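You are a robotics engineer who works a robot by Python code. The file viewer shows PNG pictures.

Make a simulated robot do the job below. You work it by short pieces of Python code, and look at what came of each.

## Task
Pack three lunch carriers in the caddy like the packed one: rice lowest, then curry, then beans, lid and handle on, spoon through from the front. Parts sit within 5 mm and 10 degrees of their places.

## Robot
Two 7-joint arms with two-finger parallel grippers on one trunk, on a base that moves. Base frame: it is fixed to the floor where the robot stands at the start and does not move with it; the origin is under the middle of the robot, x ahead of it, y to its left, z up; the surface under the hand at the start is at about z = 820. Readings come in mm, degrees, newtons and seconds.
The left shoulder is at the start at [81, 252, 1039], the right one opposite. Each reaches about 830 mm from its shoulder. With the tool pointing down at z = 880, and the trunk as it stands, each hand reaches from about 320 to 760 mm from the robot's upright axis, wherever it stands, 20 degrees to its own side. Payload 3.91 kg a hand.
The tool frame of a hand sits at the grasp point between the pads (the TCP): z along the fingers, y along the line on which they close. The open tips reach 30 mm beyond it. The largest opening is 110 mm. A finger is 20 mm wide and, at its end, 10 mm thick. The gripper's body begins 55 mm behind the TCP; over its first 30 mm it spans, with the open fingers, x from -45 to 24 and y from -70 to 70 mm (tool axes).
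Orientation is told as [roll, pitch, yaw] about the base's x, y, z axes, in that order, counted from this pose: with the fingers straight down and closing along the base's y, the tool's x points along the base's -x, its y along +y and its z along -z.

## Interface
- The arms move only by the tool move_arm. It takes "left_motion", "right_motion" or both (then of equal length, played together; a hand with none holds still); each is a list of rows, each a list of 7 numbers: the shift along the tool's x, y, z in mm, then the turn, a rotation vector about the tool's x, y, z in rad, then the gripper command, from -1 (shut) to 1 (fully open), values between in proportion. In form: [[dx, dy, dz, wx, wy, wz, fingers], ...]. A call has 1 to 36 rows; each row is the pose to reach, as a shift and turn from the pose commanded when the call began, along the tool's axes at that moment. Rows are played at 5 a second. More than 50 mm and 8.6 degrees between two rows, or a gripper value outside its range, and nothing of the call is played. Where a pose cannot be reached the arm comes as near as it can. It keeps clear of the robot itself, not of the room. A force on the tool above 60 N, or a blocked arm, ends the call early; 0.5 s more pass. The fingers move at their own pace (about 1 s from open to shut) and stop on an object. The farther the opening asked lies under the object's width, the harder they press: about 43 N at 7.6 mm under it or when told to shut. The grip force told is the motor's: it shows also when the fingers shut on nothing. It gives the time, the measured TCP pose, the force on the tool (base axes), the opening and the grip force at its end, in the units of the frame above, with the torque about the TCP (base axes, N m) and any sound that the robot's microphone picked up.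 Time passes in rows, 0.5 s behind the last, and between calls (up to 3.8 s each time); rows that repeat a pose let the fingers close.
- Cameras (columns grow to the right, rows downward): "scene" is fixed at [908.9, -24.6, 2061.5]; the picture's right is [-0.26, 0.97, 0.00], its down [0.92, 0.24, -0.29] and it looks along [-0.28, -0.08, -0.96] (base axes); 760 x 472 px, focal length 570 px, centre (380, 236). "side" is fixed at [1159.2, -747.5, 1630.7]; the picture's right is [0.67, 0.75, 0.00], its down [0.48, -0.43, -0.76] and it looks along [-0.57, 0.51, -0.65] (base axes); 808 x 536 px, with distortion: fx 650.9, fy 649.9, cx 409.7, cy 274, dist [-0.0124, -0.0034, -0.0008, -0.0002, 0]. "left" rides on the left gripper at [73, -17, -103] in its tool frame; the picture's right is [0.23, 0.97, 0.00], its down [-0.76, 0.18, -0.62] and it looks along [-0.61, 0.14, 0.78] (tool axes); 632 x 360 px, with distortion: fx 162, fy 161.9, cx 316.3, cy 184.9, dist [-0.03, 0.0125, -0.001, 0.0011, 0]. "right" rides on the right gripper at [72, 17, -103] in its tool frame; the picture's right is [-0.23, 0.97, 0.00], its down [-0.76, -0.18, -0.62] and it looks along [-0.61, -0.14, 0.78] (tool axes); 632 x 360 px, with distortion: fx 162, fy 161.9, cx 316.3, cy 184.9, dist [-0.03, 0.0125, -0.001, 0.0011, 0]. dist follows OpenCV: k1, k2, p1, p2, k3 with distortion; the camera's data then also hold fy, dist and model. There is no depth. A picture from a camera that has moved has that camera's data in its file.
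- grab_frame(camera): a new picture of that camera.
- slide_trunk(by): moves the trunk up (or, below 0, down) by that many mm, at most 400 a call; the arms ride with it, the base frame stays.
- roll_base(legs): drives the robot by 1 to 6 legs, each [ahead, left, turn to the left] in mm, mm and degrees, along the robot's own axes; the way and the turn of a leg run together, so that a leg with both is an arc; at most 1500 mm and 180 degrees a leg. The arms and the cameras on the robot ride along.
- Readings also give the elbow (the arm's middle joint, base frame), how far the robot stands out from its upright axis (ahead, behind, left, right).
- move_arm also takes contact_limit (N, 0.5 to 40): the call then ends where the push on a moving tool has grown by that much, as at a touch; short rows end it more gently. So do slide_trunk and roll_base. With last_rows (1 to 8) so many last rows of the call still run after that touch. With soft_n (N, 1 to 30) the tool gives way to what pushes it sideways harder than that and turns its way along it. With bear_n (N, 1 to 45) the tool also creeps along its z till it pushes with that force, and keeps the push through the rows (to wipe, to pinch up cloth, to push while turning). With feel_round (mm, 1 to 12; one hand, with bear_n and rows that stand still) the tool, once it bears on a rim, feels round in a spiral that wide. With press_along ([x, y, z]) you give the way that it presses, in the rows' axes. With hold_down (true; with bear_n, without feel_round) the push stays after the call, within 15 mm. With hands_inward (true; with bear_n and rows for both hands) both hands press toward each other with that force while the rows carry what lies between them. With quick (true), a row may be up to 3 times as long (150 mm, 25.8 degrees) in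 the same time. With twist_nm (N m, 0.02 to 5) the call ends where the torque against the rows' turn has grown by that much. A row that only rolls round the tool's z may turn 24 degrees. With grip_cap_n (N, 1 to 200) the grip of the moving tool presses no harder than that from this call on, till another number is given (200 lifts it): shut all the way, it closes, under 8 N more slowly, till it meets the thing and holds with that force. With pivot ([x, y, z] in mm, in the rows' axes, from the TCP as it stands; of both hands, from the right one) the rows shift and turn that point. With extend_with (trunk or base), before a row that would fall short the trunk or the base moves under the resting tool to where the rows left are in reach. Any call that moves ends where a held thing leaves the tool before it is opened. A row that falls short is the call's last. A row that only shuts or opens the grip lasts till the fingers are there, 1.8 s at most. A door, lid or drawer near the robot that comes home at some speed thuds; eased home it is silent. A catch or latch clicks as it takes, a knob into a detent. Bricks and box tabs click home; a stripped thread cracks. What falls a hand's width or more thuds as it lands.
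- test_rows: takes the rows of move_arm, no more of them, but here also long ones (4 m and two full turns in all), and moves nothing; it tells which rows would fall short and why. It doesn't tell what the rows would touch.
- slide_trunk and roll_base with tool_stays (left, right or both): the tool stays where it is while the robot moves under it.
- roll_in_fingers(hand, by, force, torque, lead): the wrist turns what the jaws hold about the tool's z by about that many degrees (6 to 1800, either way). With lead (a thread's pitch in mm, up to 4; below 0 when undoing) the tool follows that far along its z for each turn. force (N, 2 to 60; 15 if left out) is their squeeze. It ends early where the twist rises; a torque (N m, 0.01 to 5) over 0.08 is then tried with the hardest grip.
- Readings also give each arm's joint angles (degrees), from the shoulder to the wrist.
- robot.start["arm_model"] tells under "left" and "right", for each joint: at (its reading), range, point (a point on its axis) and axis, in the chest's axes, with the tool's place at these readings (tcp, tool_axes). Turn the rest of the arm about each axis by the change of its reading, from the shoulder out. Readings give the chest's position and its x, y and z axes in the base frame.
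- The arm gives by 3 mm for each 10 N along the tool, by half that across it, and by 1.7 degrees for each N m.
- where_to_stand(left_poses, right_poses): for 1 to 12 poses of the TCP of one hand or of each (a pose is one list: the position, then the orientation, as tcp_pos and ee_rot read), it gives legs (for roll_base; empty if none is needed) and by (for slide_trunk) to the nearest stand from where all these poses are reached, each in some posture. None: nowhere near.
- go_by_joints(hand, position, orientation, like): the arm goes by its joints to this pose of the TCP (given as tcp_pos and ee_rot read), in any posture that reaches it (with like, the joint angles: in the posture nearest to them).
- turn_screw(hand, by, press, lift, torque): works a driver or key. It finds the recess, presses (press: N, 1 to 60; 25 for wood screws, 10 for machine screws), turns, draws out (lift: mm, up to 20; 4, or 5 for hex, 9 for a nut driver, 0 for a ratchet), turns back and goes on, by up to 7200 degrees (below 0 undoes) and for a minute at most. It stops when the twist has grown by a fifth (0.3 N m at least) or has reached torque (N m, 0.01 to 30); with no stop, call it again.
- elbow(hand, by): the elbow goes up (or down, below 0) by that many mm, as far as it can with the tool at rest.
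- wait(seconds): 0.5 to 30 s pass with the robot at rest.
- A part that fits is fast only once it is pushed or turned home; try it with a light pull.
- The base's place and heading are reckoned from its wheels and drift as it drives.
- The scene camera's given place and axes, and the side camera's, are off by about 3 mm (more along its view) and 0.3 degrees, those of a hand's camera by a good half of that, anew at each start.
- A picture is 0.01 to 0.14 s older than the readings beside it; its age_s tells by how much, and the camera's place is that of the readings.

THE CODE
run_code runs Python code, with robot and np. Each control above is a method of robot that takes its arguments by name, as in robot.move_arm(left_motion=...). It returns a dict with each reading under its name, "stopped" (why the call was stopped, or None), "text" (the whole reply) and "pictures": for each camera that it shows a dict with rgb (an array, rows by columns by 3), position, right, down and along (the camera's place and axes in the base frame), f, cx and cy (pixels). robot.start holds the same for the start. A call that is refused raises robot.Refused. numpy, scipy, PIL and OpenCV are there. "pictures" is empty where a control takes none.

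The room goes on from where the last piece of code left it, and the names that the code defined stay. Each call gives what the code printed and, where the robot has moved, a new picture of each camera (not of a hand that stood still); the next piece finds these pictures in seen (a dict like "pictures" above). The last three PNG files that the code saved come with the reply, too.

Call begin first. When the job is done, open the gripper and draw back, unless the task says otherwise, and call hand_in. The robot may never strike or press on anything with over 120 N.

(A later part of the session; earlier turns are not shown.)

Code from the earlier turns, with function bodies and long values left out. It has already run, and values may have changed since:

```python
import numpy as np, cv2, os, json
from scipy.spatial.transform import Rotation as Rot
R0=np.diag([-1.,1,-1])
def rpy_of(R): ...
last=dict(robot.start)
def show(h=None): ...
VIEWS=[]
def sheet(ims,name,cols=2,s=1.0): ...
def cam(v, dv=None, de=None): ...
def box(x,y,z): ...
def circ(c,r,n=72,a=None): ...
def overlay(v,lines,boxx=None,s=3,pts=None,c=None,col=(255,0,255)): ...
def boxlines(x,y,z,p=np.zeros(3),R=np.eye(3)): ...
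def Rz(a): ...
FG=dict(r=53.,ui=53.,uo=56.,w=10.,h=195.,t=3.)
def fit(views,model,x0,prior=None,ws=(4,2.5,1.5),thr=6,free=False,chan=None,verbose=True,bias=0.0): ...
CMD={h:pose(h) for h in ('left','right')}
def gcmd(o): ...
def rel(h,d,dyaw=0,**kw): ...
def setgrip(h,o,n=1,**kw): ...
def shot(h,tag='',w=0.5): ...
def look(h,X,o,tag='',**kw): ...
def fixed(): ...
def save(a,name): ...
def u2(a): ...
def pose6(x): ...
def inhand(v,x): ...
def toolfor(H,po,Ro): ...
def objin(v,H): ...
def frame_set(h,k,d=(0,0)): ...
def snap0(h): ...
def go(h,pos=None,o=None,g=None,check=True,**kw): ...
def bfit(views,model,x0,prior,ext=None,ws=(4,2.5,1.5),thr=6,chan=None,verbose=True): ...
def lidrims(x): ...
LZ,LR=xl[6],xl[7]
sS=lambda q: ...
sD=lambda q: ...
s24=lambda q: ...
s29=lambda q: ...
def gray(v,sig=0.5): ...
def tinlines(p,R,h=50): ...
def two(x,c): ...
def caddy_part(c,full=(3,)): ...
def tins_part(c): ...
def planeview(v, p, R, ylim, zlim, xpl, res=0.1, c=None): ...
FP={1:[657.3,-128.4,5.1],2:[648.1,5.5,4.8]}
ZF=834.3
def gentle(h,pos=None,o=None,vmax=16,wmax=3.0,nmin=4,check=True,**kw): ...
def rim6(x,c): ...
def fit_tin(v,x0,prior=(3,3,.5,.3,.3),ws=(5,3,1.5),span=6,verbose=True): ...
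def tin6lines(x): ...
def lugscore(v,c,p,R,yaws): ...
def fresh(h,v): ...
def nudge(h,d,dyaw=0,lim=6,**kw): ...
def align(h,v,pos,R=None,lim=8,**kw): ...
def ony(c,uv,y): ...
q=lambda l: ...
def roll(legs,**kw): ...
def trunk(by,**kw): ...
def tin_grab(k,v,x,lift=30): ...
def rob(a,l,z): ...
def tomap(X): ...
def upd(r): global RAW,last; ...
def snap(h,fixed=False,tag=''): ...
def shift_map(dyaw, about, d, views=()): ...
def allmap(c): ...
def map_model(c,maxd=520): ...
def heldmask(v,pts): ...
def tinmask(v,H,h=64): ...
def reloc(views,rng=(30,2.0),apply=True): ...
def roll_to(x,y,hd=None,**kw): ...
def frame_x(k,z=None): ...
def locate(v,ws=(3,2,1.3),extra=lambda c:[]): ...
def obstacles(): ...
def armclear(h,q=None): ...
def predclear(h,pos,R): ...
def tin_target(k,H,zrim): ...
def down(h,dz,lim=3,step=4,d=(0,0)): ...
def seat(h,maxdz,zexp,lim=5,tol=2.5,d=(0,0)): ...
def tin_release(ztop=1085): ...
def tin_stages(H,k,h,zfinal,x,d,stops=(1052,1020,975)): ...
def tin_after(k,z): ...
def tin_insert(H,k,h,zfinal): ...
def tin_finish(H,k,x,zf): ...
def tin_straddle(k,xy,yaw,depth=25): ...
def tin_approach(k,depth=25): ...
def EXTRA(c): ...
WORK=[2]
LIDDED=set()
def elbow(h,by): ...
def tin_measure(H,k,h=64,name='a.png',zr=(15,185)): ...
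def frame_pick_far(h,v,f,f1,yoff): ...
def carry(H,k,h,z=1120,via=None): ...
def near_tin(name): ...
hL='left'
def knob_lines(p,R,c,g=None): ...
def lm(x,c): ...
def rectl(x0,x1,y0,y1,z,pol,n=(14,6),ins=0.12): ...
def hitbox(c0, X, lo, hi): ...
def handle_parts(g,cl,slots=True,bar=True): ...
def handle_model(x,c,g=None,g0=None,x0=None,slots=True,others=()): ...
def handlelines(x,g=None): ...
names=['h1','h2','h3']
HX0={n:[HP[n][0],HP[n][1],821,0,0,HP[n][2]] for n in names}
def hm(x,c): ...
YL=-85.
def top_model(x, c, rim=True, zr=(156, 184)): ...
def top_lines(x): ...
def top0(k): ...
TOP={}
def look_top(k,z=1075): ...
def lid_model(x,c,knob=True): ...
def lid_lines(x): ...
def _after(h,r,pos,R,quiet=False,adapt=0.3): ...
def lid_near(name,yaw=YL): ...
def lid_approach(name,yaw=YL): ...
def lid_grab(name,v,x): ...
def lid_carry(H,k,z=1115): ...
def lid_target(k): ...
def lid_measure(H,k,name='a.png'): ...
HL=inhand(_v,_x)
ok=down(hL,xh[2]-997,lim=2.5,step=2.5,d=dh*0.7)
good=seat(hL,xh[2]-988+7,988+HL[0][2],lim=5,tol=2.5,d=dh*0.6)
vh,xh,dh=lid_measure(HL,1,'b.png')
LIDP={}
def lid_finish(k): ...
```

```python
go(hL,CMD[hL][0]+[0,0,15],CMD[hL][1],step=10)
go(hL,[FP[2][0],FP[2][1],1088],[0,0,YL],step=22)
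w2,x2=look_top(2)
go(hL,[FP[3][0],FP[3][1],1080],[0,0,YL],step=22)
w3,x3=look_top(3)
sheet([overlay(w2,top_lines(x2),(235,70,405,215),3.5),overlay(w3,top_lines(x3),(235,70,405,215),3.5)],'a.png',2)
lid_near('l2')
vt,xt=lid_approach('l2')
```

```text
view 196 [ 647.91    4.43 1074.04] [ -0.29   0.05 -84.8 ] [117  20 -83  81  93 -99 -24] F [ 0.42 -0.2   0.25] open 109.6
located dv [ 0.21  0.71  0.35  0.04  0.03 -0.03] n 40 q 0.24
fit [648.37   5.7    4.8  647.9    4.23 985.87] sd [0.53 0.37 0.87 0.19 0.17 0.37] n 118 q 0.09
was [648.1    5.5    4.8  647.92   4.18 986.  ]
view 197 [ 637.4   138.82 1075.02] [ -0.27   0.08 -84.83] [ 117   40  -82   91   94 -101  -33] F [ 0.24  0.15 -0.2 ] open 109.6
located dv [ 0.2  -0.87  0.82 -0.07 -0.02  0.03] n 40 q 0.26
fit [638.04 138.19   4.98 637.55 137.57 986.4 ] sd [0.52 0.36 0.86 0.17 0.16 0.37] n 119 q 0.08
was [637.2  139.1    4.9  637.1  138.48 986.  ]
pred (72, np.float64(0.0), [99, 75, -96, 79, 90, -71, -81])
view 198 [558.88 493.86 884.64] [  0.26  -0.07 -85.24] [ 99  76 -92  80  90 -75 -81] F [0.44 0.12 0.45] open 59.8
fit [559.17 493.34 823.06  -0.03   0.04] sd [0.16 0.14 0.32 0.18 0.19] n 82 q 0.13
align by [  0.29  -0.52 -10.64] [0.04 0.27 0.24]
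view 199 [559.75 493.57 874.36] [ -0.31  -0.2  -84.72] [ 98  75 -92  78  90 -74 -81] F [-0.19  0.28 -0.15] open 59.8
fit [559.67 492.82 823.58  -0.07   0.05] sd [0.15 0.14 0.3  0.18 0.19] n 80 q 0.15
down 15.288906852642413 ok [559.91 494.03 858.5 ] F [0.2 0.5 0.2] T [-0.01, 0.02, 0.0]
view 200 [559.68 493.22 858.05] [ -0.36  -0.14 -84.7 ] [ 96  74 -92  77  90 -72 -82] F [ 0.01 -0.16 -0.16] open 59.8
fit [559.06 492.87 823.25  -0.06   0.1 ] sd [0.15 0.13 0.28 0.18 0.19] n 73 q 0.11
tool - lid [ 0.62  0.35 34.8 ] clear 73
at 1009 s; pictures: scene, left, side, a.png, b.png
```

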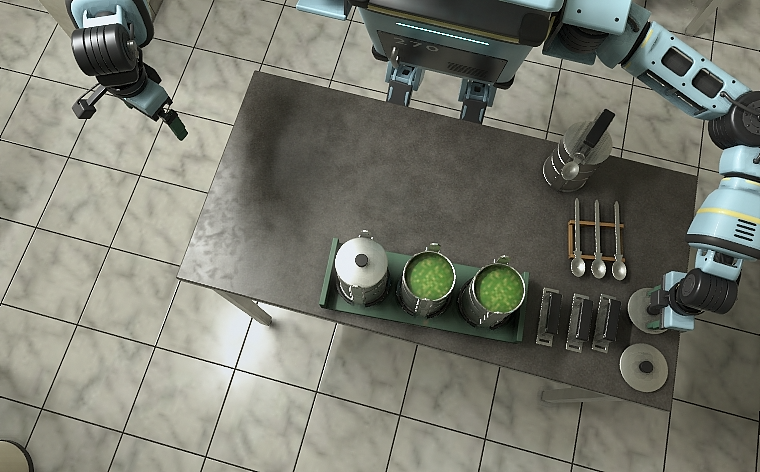

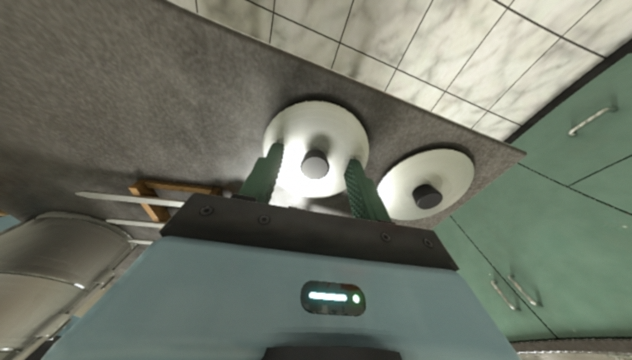

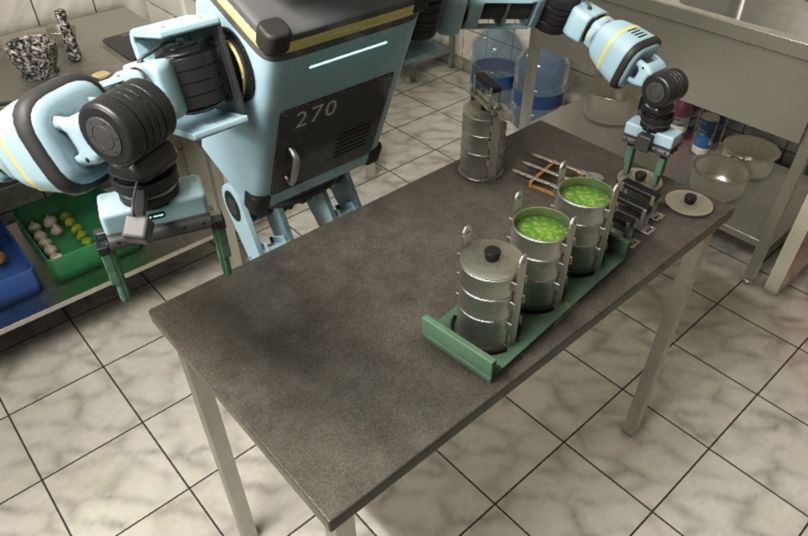

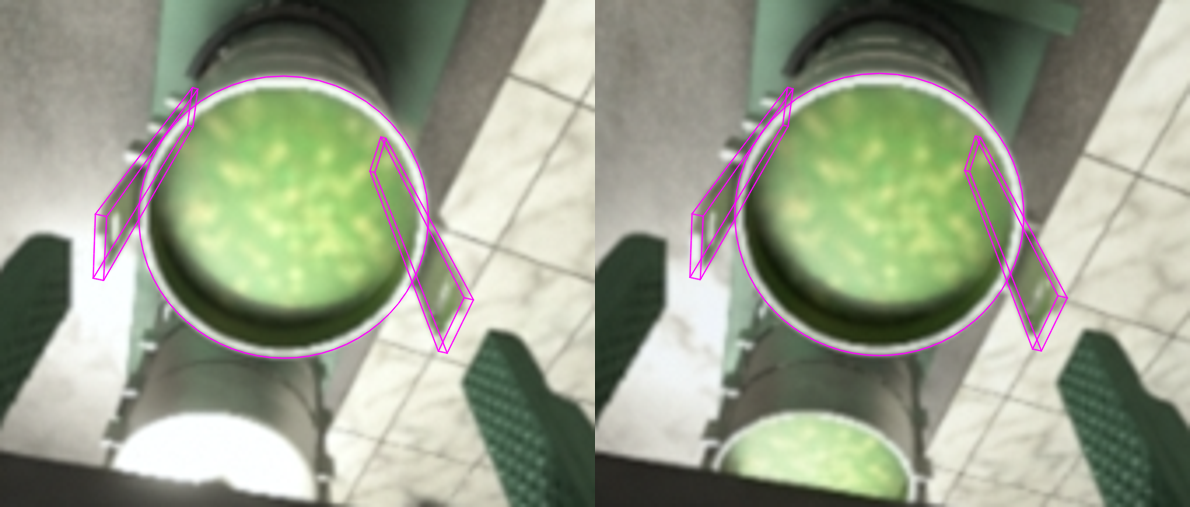

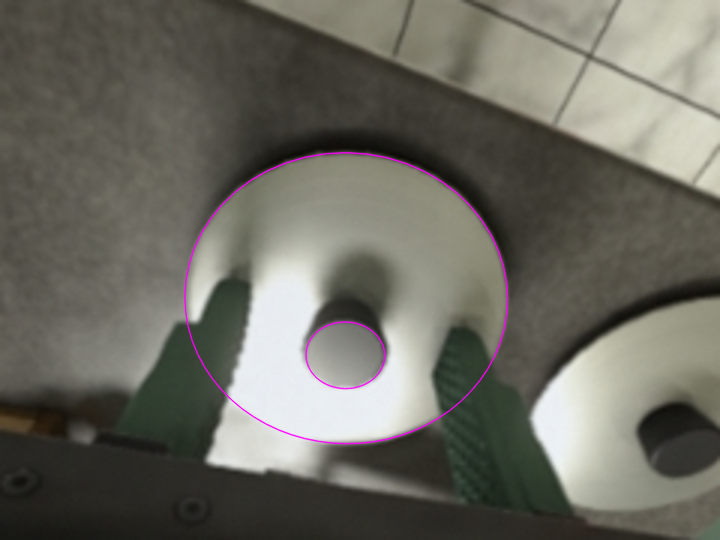

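```python
def lid_place(name,k,v0,x0):
    H=lid_grab(name,v0,x0)
    w=VIEWS[-1];x=objin(w,H);x[3:5]*=0.5;H=inhand(w,x)
    lid_carry(H,k)
    p,R=toolfor(H,[*lid_target(k),1052],np.eye(3));gentle(hL,p,R,vmax=8)
    v,x,d=lid_measure(H,k,'a.png')
    nudge(hL,[*(d*0.8),1038-x[2]],step=3)
    v,x,d=lid_measure(H,k,'a.png');assert np.linalg.norm(d)<2
    ok=down(hL,x[2]-1015,lim=2.5,step=2.5,d=d*0.5)
    v,x,d=lid_measure(H,k,'a.png');assert ok and np.linalg.norm(d)<2.5
    ok=down(hL,x[2]-997.5,lim=2.5,step=2.5,d=d*0.6)
    v,x,d=lid_measure(H,k,'a.png');assert ok and np.linalg.norm(d)<3
    if np.linalg.norm(d)>1.2:
        nudge(hL,[*(d*0.9),0],step=1);v,x,d=lid_measure(H,k,'a.png')
    good=seat(hL,x[2]-987+7,987+H[0][2],lim=5,tol=1.8,d=d*0.6)
    v,x,d=lid_measure(H,k,'b.png');print('seated',good);return H,good
HL,good=lid_place('l2',2,vt,xt)
assert good
vq,xq=lid_finish(2)
```

```text
left pos [559.81 494.03 858.6 ] rot [ -0.4    0.1  -84.71] F [-0.5  0.3 -0.2] T [-0.02, -0.01, 0.01] open 24.0 gf 41.0 q [96, 74, -92, 78, 90, -72, -81]
view 201 [558.59 492.8  882.91] [ -0.39   0.23 -84.62] [ 98  76 -91  80  89 -76 -81] F [-0.06  0.16 -0.43] open 24.0
fit [558.8  492.41 846.97  -0.27  -0.17] sd [0.16 0.15 0.41 0.55 0.58] n 50 q 0.12
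H [-0.55  0.42 35.93] [-0.27 -0.17]
view 202 [ 650.42    4.24 1087.09] [ -0.45   0.28 -84.56] [ 119   20  -83   79   95 -100  -24] F [-0.26  0.39 -0.63] open 24.0
located dv [-0.95 -0.3   0.48 -0.01  0.02 -0.07] n 69 q 0.19
target - lid [-1.58  1.11] lid z 1051.6 tilt [-0.1  0. ] seen lid - held [ 0.12 -0.14  0.01] clear 101
view 203 [ 648.28    4.94 1073.01] [ -0.44   0.29 -84.63] [118  20 -84  80  94 -99 -24] F [-0.1   0.08 -0.34] open 24.0
located dv [-0.51 -0.38  0.43 -0.01  0.03 -0.01] n 59 q 0.17
target - lid [0.11 0.48] lid z 1037.5 tilt [-0.09  0.  ] seen lid - held [-0.01 -0.1   0.03] clear 97
down 22.50567264668689 ok [ 650.24    5.09 1050.8 ] F [-0.2  0.3 -1.1] T [-0.01, 0.01, 0.01]
view 204 [ 649.5     4.58 1050.73] [ -0.49   0.27 -84.58] [116  20 -84  81  92 -98 -24] F [ 0.08  0.12 -0.88] open 24.0
located dv [-0.53 -0.16  0.52 -0.01  0.03 -0.06] n 59 q 0.25
target - lid [-1.06  0.63] lid z 1015.3 tilt [-0.12  0.06] seen lid - held [-0.19 -0.19  0.09] clear 91
down 17.813539451842416 ok [ 648.89    7.67 1033.8 ] F [-0.2 -1.  -1. ] T [0.03, 0.04, 0.0]
view 205 [ 648.83    6.94 1033.85] [ -0.45   0.27 -84.57] [115  21 -86  82  92 -96 -24] F [-0.08  0.03 -0.91] open 24.0
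located dv [-0.3  -0.15  0.3   0.    0.07 -0.02] n 63 q 0.13
target - lid [-0.62 -1.74] lid z 998.2 tilt [-0.1   0.05] seen lid - held [-0.02 -0.29  0.03] clear 88
view 206 [ 647.64    4.96 1033.43] [ -0.45   0.27 -84.59] [115  21 -86  82  92 -96 -23] F [-0.13  0.05 -0.62] open 24.0
located dv [ 0.02  0.42  0.4   0.03  0.08 -0.02] n 68 q 0.16
target - lid [ 0.25 -0.36] lid z 997.9 tilt [-0.07  0.06] seen lid - held [ 0.01 -0.39  0.01] clear 88
down 17.89069683709647 TOUCH [ 645.06    4.09 1021.6 ] F [0.2 0.3 0.3] T [-0.05, -0.06, 0.01]
rest at z 1021.6 (expected 1022.9) mean F [0.28, 0.08, 0.31] T [-0.01, -0.03, 0.01]
view 207 [ 646.79    4.09 1021.51] [ -0.39   0.23 -84.57] [113  21 -86  82  91 -95 -23] F [-0.11  0.31  0.3 ] open 24.0
located dv [-0.18  0.6   0.42  0.03  0.08 -0.03] n 74 q 0.14
target - lid [1.27 0.36] lid z 986.0 tilt [-0.11 -0.01] seen lid - held [ 0.19 -0.19  0.1 ] clear 84
seated True
down 6 TOUCH [ 644.86    4.18 1021.6 ] F [0.5 0.  0.7] T [-0.03, -0.01, 0.03]
after press z 1021.6 -> 1021.6 [-0.03, 0.02, 0.32]
view 208 [ 645.95    5.52 1070.5 ] [ -0.4    0.41 -84.65] [ 117   20  -83   81   93 -100  -23] F [ 0.63 -0.23  0.02] open 110.0
located dv [-0.09  0.25  0.45  0.02  0.07  0.02] n 87 q 0.16
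fit [646.97   4.11 986.17  -0.54   1.  ] sd [0.18 0.2  0.53 0.52 0.62] n 90 q 0.16
lid - tin [-0.93 -0.12  0.3 ]
at 1048 s; pictures: scene, left, side, c.png, b.png, a.png
```

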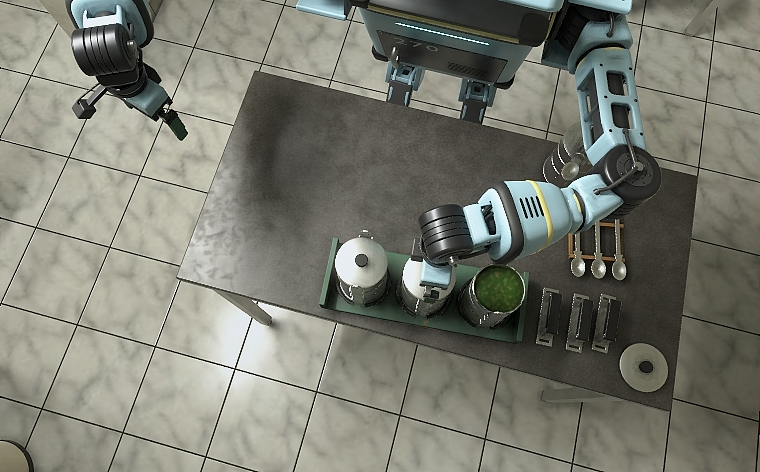

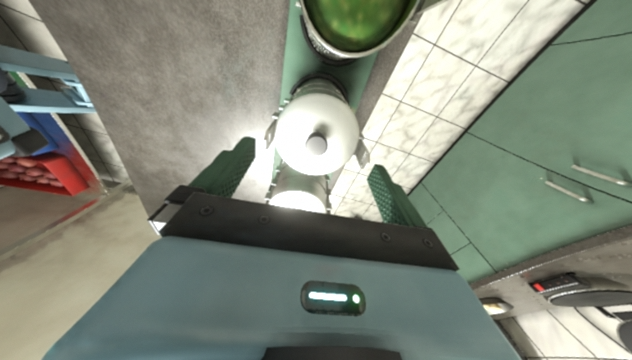

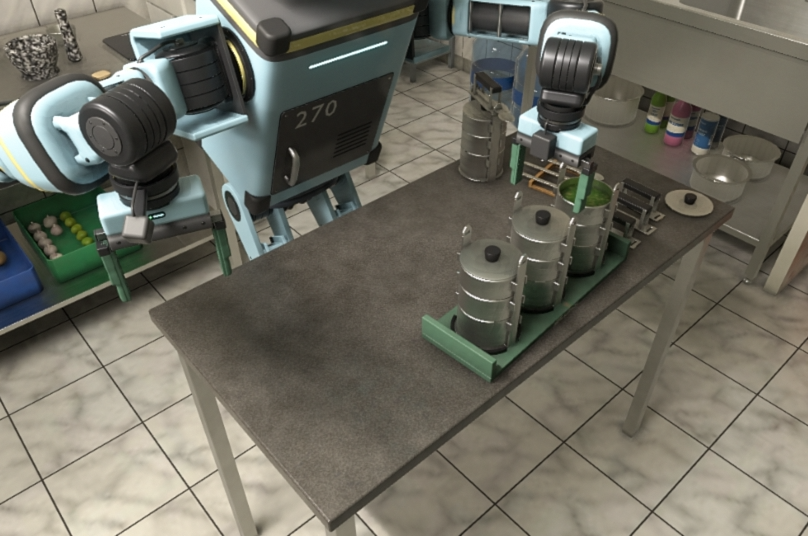

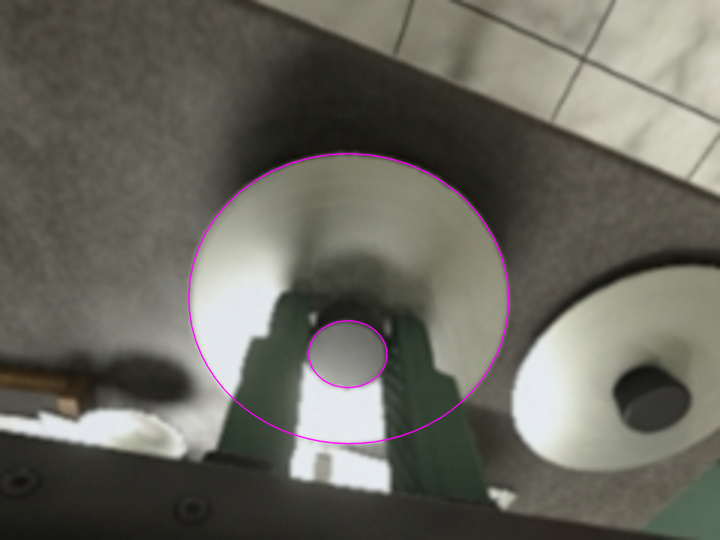

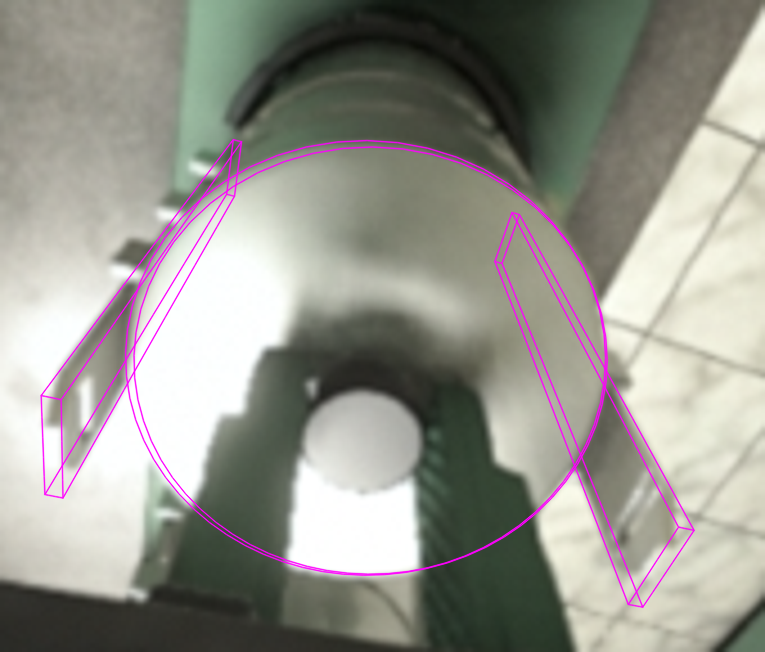

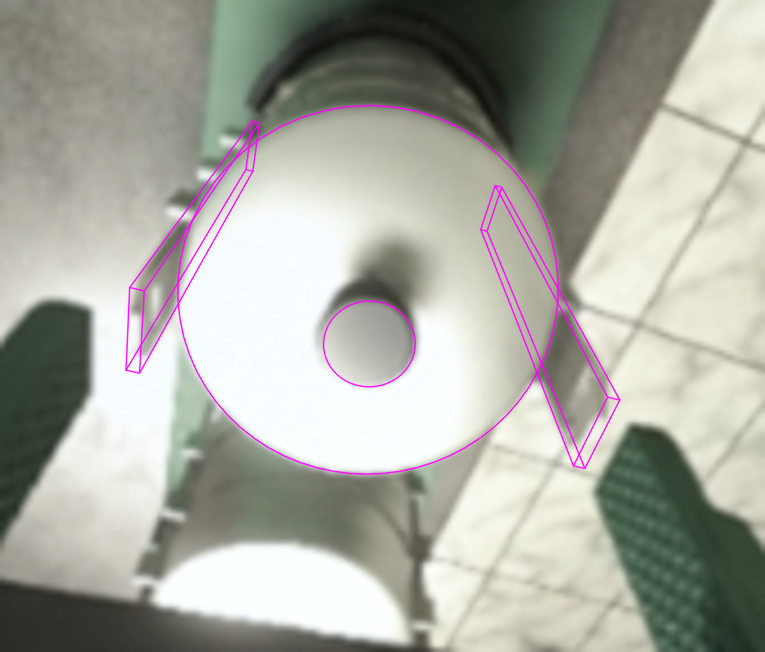

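```python
TABLE_H=set(names)
def hfit(v,x0,prior,others=(),ws=(3,2,1.3),verbose=True,slots=True):
    x0=np.array(x0,float)
    return fit([v],lambda x,c:handle_model(x,c,x0=x0,others=others,slots=slots),x0,prior=prior,ws=ws,verbose=verbose)
def handle_near(name):
    x0=np.array(HX0[name]);p0=CMD[hL][0];o=[0,0,x0[5]]
    if p0[2]<1115: go(hL,[p0[0],p0[1],1125],CMD[hL][1],step=20)
    print('pred',predclear(hL,[*x0[:2],879],o))
    go(hL,[*x0[:2],1125],o,g=gcmd(42),step=30)
    go(hL,[*x0[:2],960],o,step=20)
def handle_approach(name):
    x0=np.array(HX0[name]);oth=[HX0[m] for m in TABLE_H if m!=name]
    v=look(hL,[*x0[:2],912],[0,0,x0[5]],step=12)
    x=hfit(v,x0,[4,4,.4,.15,.15,2],oth,ws=(4,2.5,1.5));assert fit.n>25 and np.linalg.norm(x[:2]-x0[:2])<4 and abs(x[5]-x0[5])<2,'handle not where expected'
    yaw=(x[5]+x0[5])/2
    align(hL,v,[*x[:2],902],[0,0,yaw],step=6)
    v=shot(hL);x=hfit(v,x,[3,3,.4,.15,.15,1],oth)
    d=x[:2]-cam(v)['tool'][0][:2];assert np.linalg.norm(d)<3.5
    ok=down(hL,cam(v)['tool'][0][2]-(x[2]+59),lim=3,step=2.5,d=d*0.8);assert ok
    v=shot(hL);x=hfit(v,x,[3,3,.4,.15,.15,1],oth);print('tool - handle',cam(v)['tool'][0]-x[:3],'yaw',rpy_of(cam(v)['tool'][1])[2]-x[5],'clear',round(armclear(hL)))
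    save(overlay(v,handlelines(x),(230,30,420,230),3.5),'b.png')
    return v,x
handle_near('h3')
vt,xt=handle_approach('h3')
```

```text
pred (65, np.float64(0.0), [99, 65, -91, 81, 86, -76, 16])
view 209 [613.02 400.02 911.02] [ 0.11  0.13 -0.66] [107  66 -97  83  89 -78  16] F [-0.05 -0.11  0.21] open 42.1
fit [612.3  398.75 820.05   0.     0.    -0.52] sd [0.12 0.24 0.39 0.15 0.15 0.33] n 52 q 0.04
align by [-0.72 -1.27 -9.02] [-0.11 -0.13  0.09]
view 210 [612.19 396.93 903.73] [ 0.11  0.1  -0.68] [106  66 -97  83  89 -78  17] F [ 0.24 -0.33 -0.31] open 42.1
fit [611.99 398.25 820.08   0.     0.    -0.68] sd [0.12 0.16 0.39 0.15 0.15 0.22] n 59 q 0.04
down 24.646828323905197 ok [612.69 399.   879.4 ] F [ 0.9  0.2 -0.5] T [-0.01, -0.02, 0.02]
view 211 [612.45 398.66 879.54] [ 0.08  0.1  -0.66] [103  65 -97  81  89 -75  16] F [-0.02  0.13  0.71] open 42.1
fit [612.05 398.33 820.11   0.     0.01  -0.65] sd [0.11 0.16 0.39 0.15 0.15 0.21] n 56 q 0.03
tool - handle [ 0.4   0.32 59.42] yaw -0.013569007994541193 clear 69
at 1063 s; pictures: scene, left, side, b.png
```

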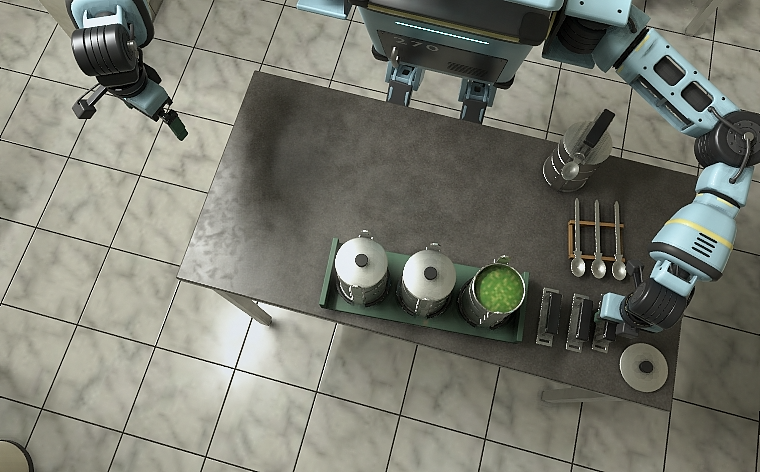

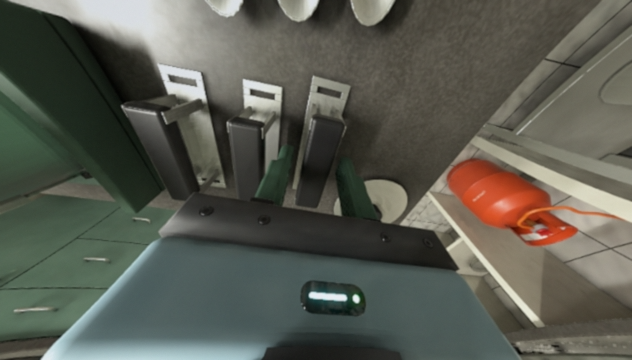

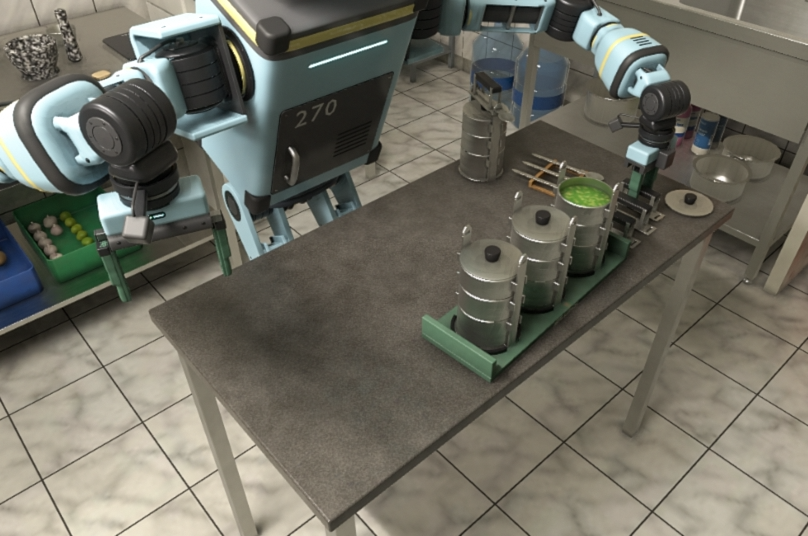

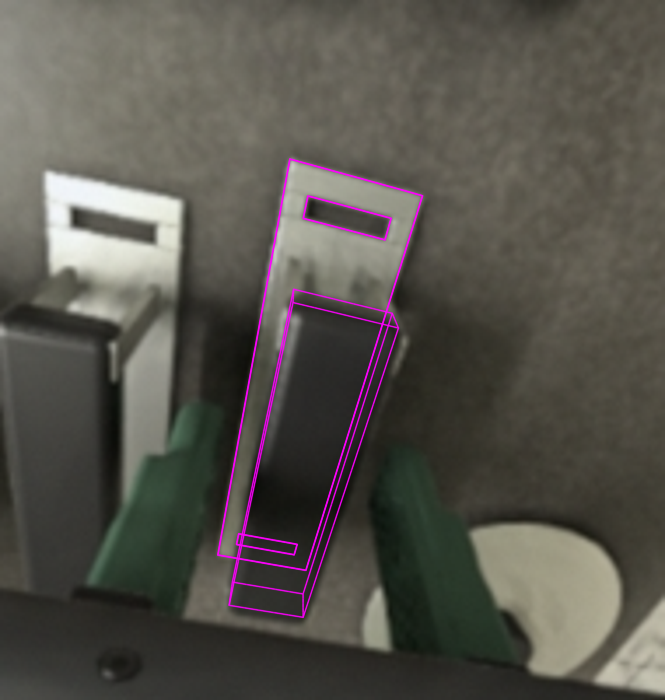

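```python
def handle_grab(name,v,x):
    fresh(hL,v);H0=inhand(v,x)
    setgrip(hL,29);setgrip(hL,0,2,grip_cap_n=20);setgrip(hL,0,2,grip_cap_n=200);show(hL)
    assert 18<last['left_opening']<26,'no bar in hand'
    TABLE_H.discard(name)
    gentle(hL,CMD[hL][0]+[0,0,20],vmax=6)
    v=shot(hL);x=hfit(v,objin(v,H0),[1.5,1.5,.7,.5,.4,.6],ws=(3,2,1.3))
    save(overlay(v,handlelines(x),(230,30,420,230),3.5),'c.png')
    H=inhand(v,x);print('H',H[0],Rot.from_matrix(H[1]@R0).as_euler('xyz',degrees=True),'before',H0[0]);return H
def frame_best(k): return np.array(TOP[k][:3])*0.5+np.array(FP[k])*0.5
def upright_lines(f):
    p=np.array([f[0],f[1],ZF]);L=[]
    for s in (1,-1): L+=boxlines([s*FG['ui'],s*FG['uo']],[-FG['w'],FG['w']],[150,185],p,Rz(f[2]))+boxlines([s*53,s*54],[-5,5],[192.5,192.5],p,Rz(f[2]))
    return L
def lidded_model(k,c):
    x=LIDP[k];L=[]
    for a0 in (0,180):
        a=np.radians(FP[k][2]+a0+np.linspace(20,160,30));L.append((circ(x[:3],LR,a=a),circ(x[:3],LR+1,a=a),0))
    return L
def handle_measure(H,k,name='a.png'):
    v=shot(hL);p,R=pose6(objin(v,H));heldmask(v,p+np.r_[box([-63,63],[-17,17],[-2,0]),box([-43,43],[-14,14],[35,45])]@R.T)
    WORK[:]=[k]
    locate(v,extra=lambda c:sum([lidded_model(j,c) for j in LIDP if abs(j-k)<=1],[]))
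    x=objin(v,H);f=frame_best(k);d=f[:2]-x[:2]
    print('frame - handle',d,'yaw %.2f'%(f[2]-x[5]),'plate z %.1f'%x[2],'tilt',x[3:5],'clear',round(armclear(hL)))
    save(overlay(v,handlelines(x)+upright_lines(f),(265,45,385,165),6),name)
    return v,x,d
def handle_carry(H,k,z=1150):
    p0=CMD[hL][0];gentle(hL,[p0[0],p0[1],z],CMD[hL][1],vmax=22)
    f=frame_best(k);p,R=toolfor(H,[*f[:2],1050],Rz(f[2]))
    gentle(hL,[p[0],p[1],z],R,vmax=24);gentle(hL,p,R,vmax=10)
HH=handle_grab('h3',vt,xt)
handle_carry(HH,1)
vh,xh,dh=handle_measure(HH,1,'a.png')
nudge(hL,[*(dh*0.8),1036-xh[2]],step=3)
vh,xh,dh=handle_measure(HH,1,'b.png')
```

```text
left pos [612.59 398.9  879.6 ] rot [ 0.    0.1  -0.81] F [-0.1  0.1  0.7] T [-0.05, 0.03, 0.02] open 24.1 gf 41.9 q [103, 65, -97, 81, 89, -75, 16]
view 212 [611.54 399.1  898.97] [ 0.02  0.04 -0.68] [105  66 -96  82  89 -77  16] F [-0.14 -0.21 -1.08] open 24.1
fit [611.06 398.82 839.61  -0.05  -0.03  -0.81] sd [0.14 0.28 0.66 0.5  0.39 0.35] n 47 q 0.10
H [ 0.44 -0.31 59.36] [ 0.07 -0.07  0.13] before [ 0.29 -0.41 59.42]
view 213 [ 660.34 -128.82 1108.59] [0.05 0.11 5.51] [124  -4 -88  54  99 -98  64] F [-0.12  0.02 -0.03] open 24.1
located dv [-0.02  0.7  -0.26 -0.06  0.07 -0.02] n 127 q 0.16
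frame - handle [-2.    0.34] yaw -0.05 plate z 1049.0 tilt [-0.08  0.12] clear 134
view 214 [ 658.51 -127.55 1096.24] [0.09 0.11 5.46] [124  -3 -90  56 101 -96  65] F [ 0.24 -0.15 -0.6 ] open 24.1
located dv [ 0.06  0.29 -0.4  -0.1   0.07  0.02] n 126 q 0.17
frame - handle [-0.25 -0.53] yaw -0.03 plate z 1036.5 tilt [-0.07  0.12] clear 133
at 1082 s; pictures: scene, left, side, c.png, a.png, b.png
```

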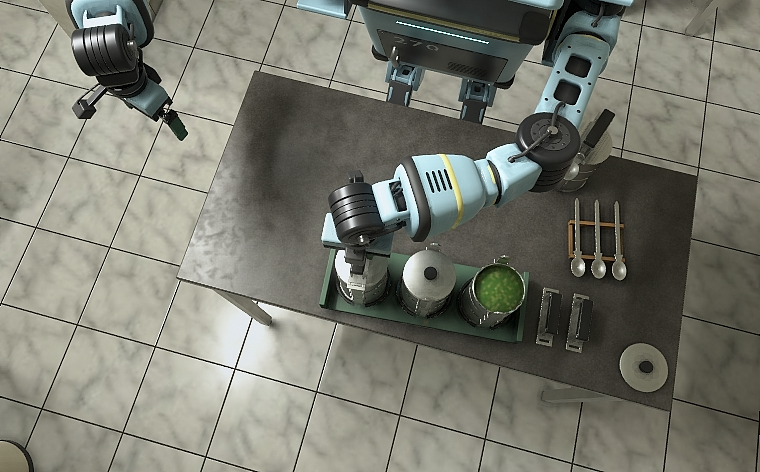

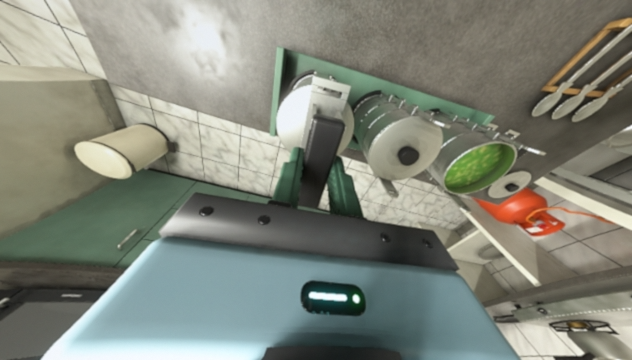

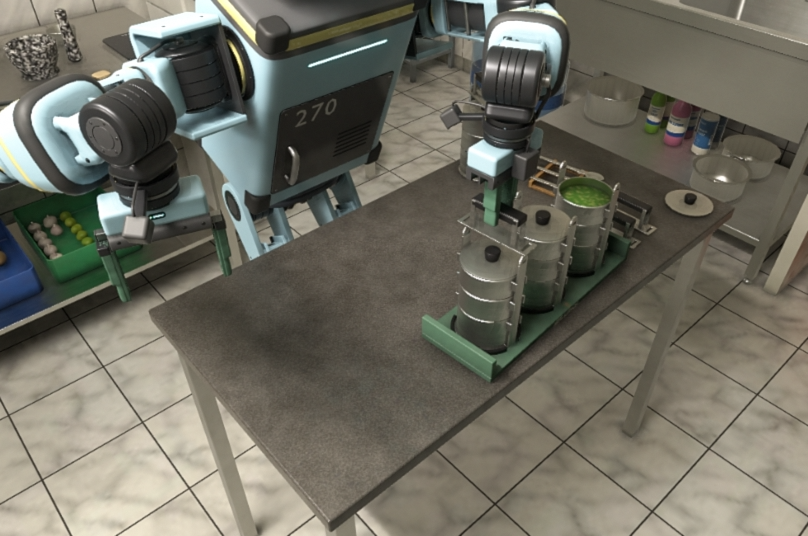

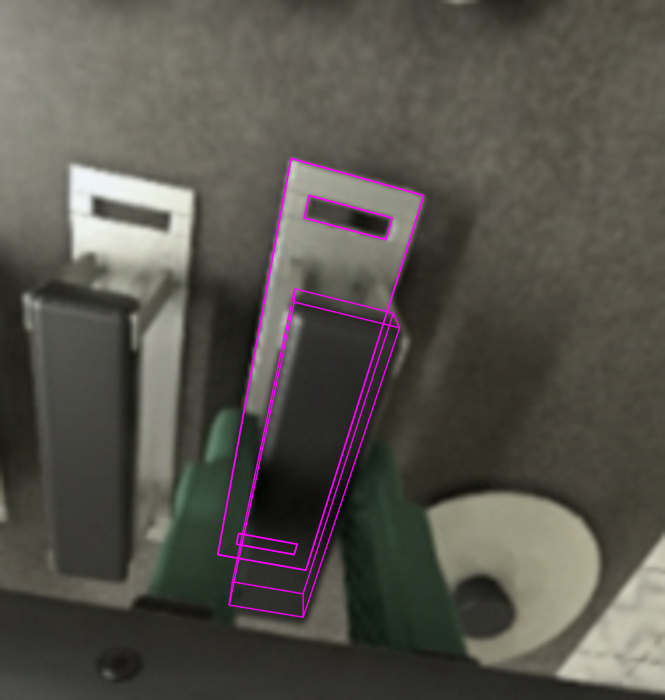

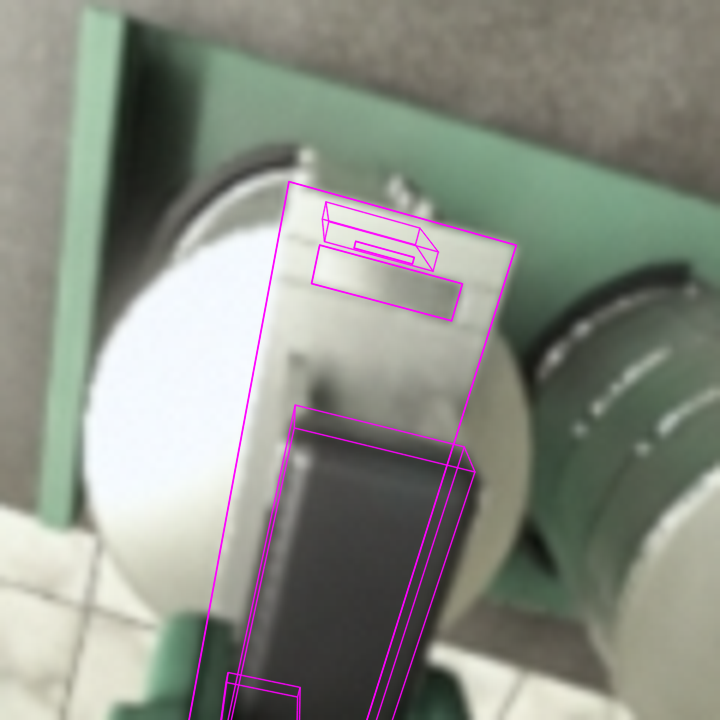

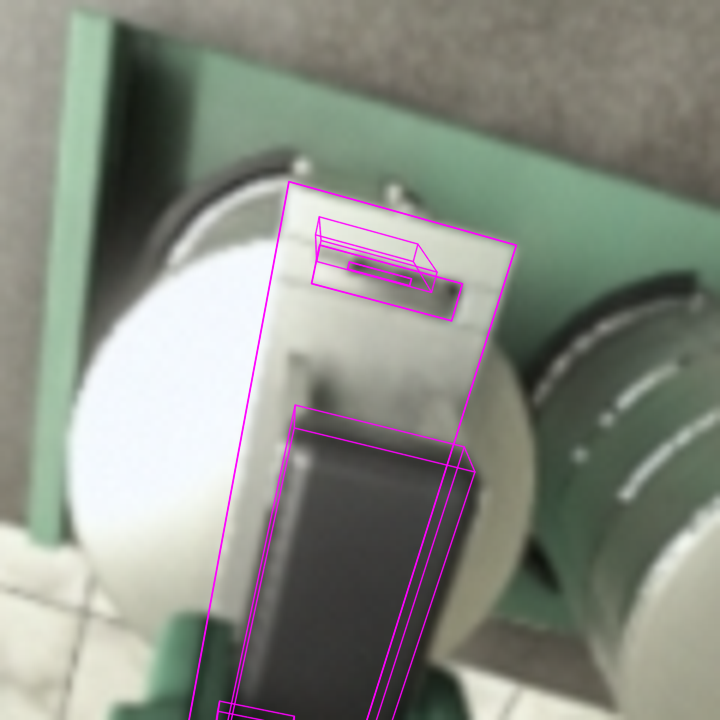

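```python
ok=down(hL,xh[2]-1021,lim=2.5,step=1.5,d=dh*0.5)
vh,xh,dh=handle_measure(HH,1,'a.png')
s_,d_=fixed()
save(overlay(d_,handlelines(xh)[:12]+upright_lines(frame_best(1)),(440,180,560,290),6),'b.png')
```

```text
down 15.473761802644049 ok [ 658.4  -128.07 1080.6 ] F [-0.1 -1.  -1.8] T [-0.01, 0.02, 0.01]
view 215 [ 658.01 -128.17 1081.1 ] [0.12 0.1  5.47] [122  -3 -91  57 100 -95  66] F [-0.08 -0.01 -0.52] open 24.1
located dv [ 0.02  0.69 -0.65 -0.09  0.07  0.03] n 116 q 0.16
frame - handle [ 0.29 -0.36] yaw -0.05 plate z 1021.1 tilt [-0.03  0.11] clear 131
at 1085 s; pictures: scene, left, side, a.png, b.png
```

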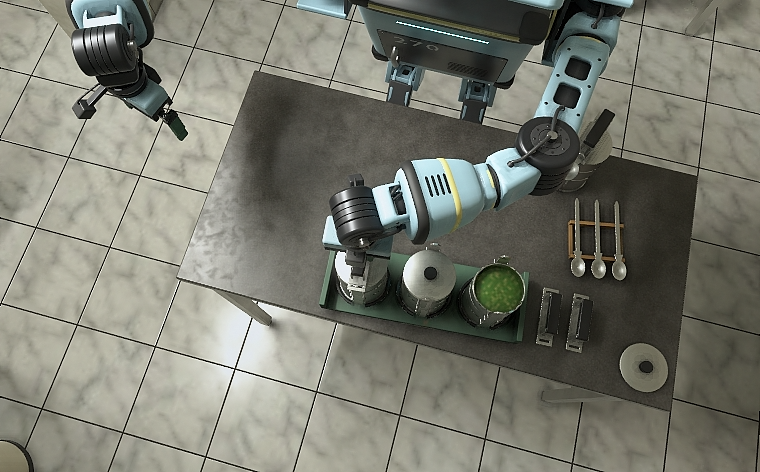

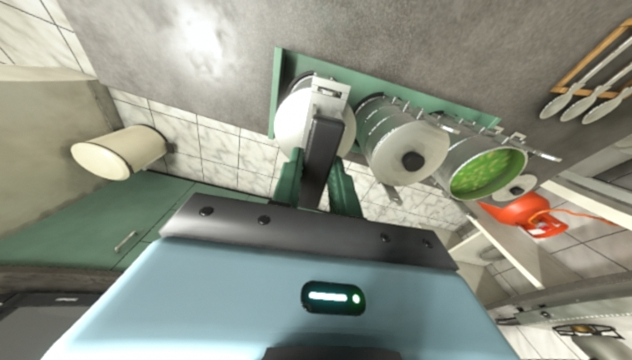

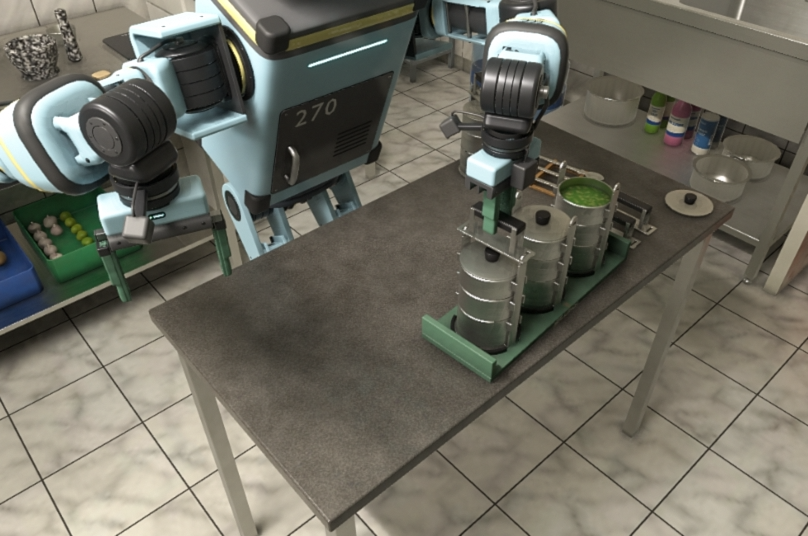

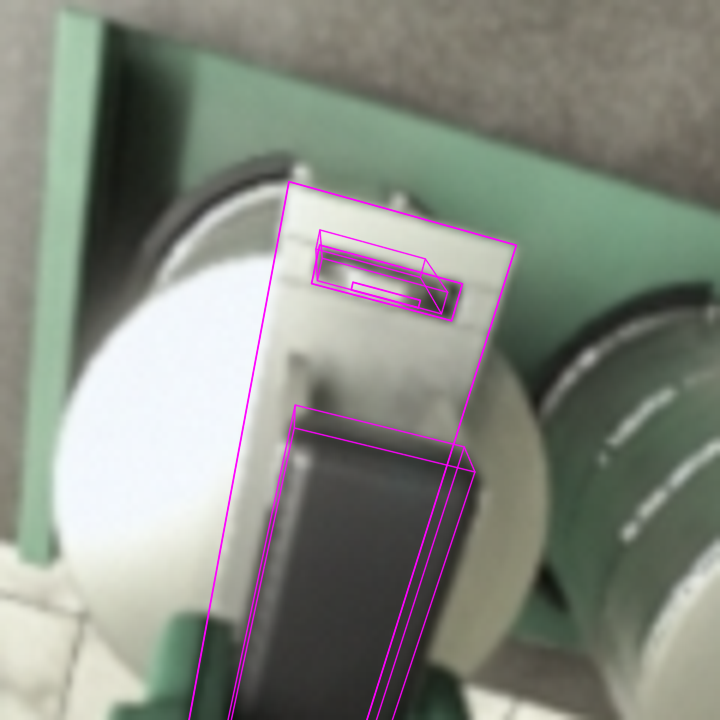

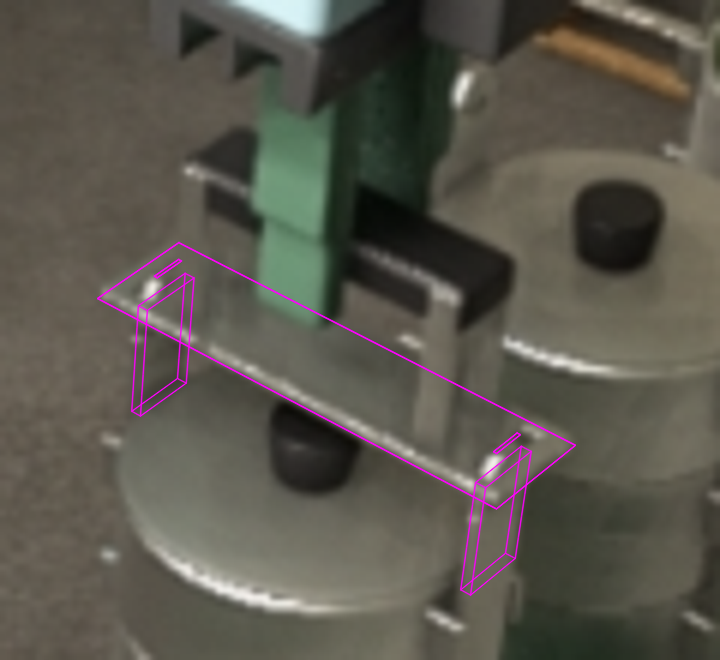

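```python
good=seat(hL,xh[2]-1006.5+7,1006.5+HH[0][2],lim=4,tol=2.5,d=dh*0.5)
vh,xh,dh=handle_measure(HH,1,'a.png');print(good)
s_,d_=fixed()
save(overlay(d_,[],(440,180,560,290),6),'b.png')
```

```text
down 21.592796879881462 TOUCH [ 658.93 -129.65 1064.6 ] F [-0.4 -0.3 -0.8] T [-0.01, -0.02, -0.01]
rest at z 1064.6 (expected 1065.9) mean F [-0.18, -0.04, 0.66] T [-0.02, 0.0, 0.0]
view 216 [ 658.87 -129.28 1064.88] [0.05 0.1  5.44] [121  -3 -91  57  98 -94  66] F [-0.54 -0.24  0.1 ] open 24.1
located dv [-0.19  0.68 -0.4  -0.07  0.08  0.05] n 118 q 0.16
frame - handle [-0.37  0.82] yaw -0.04 plate z 1005.1 tilt [-0.09  0.11] clear 129
True
at 1090 s; pictures: scene, left, side, a.png, b.png
```

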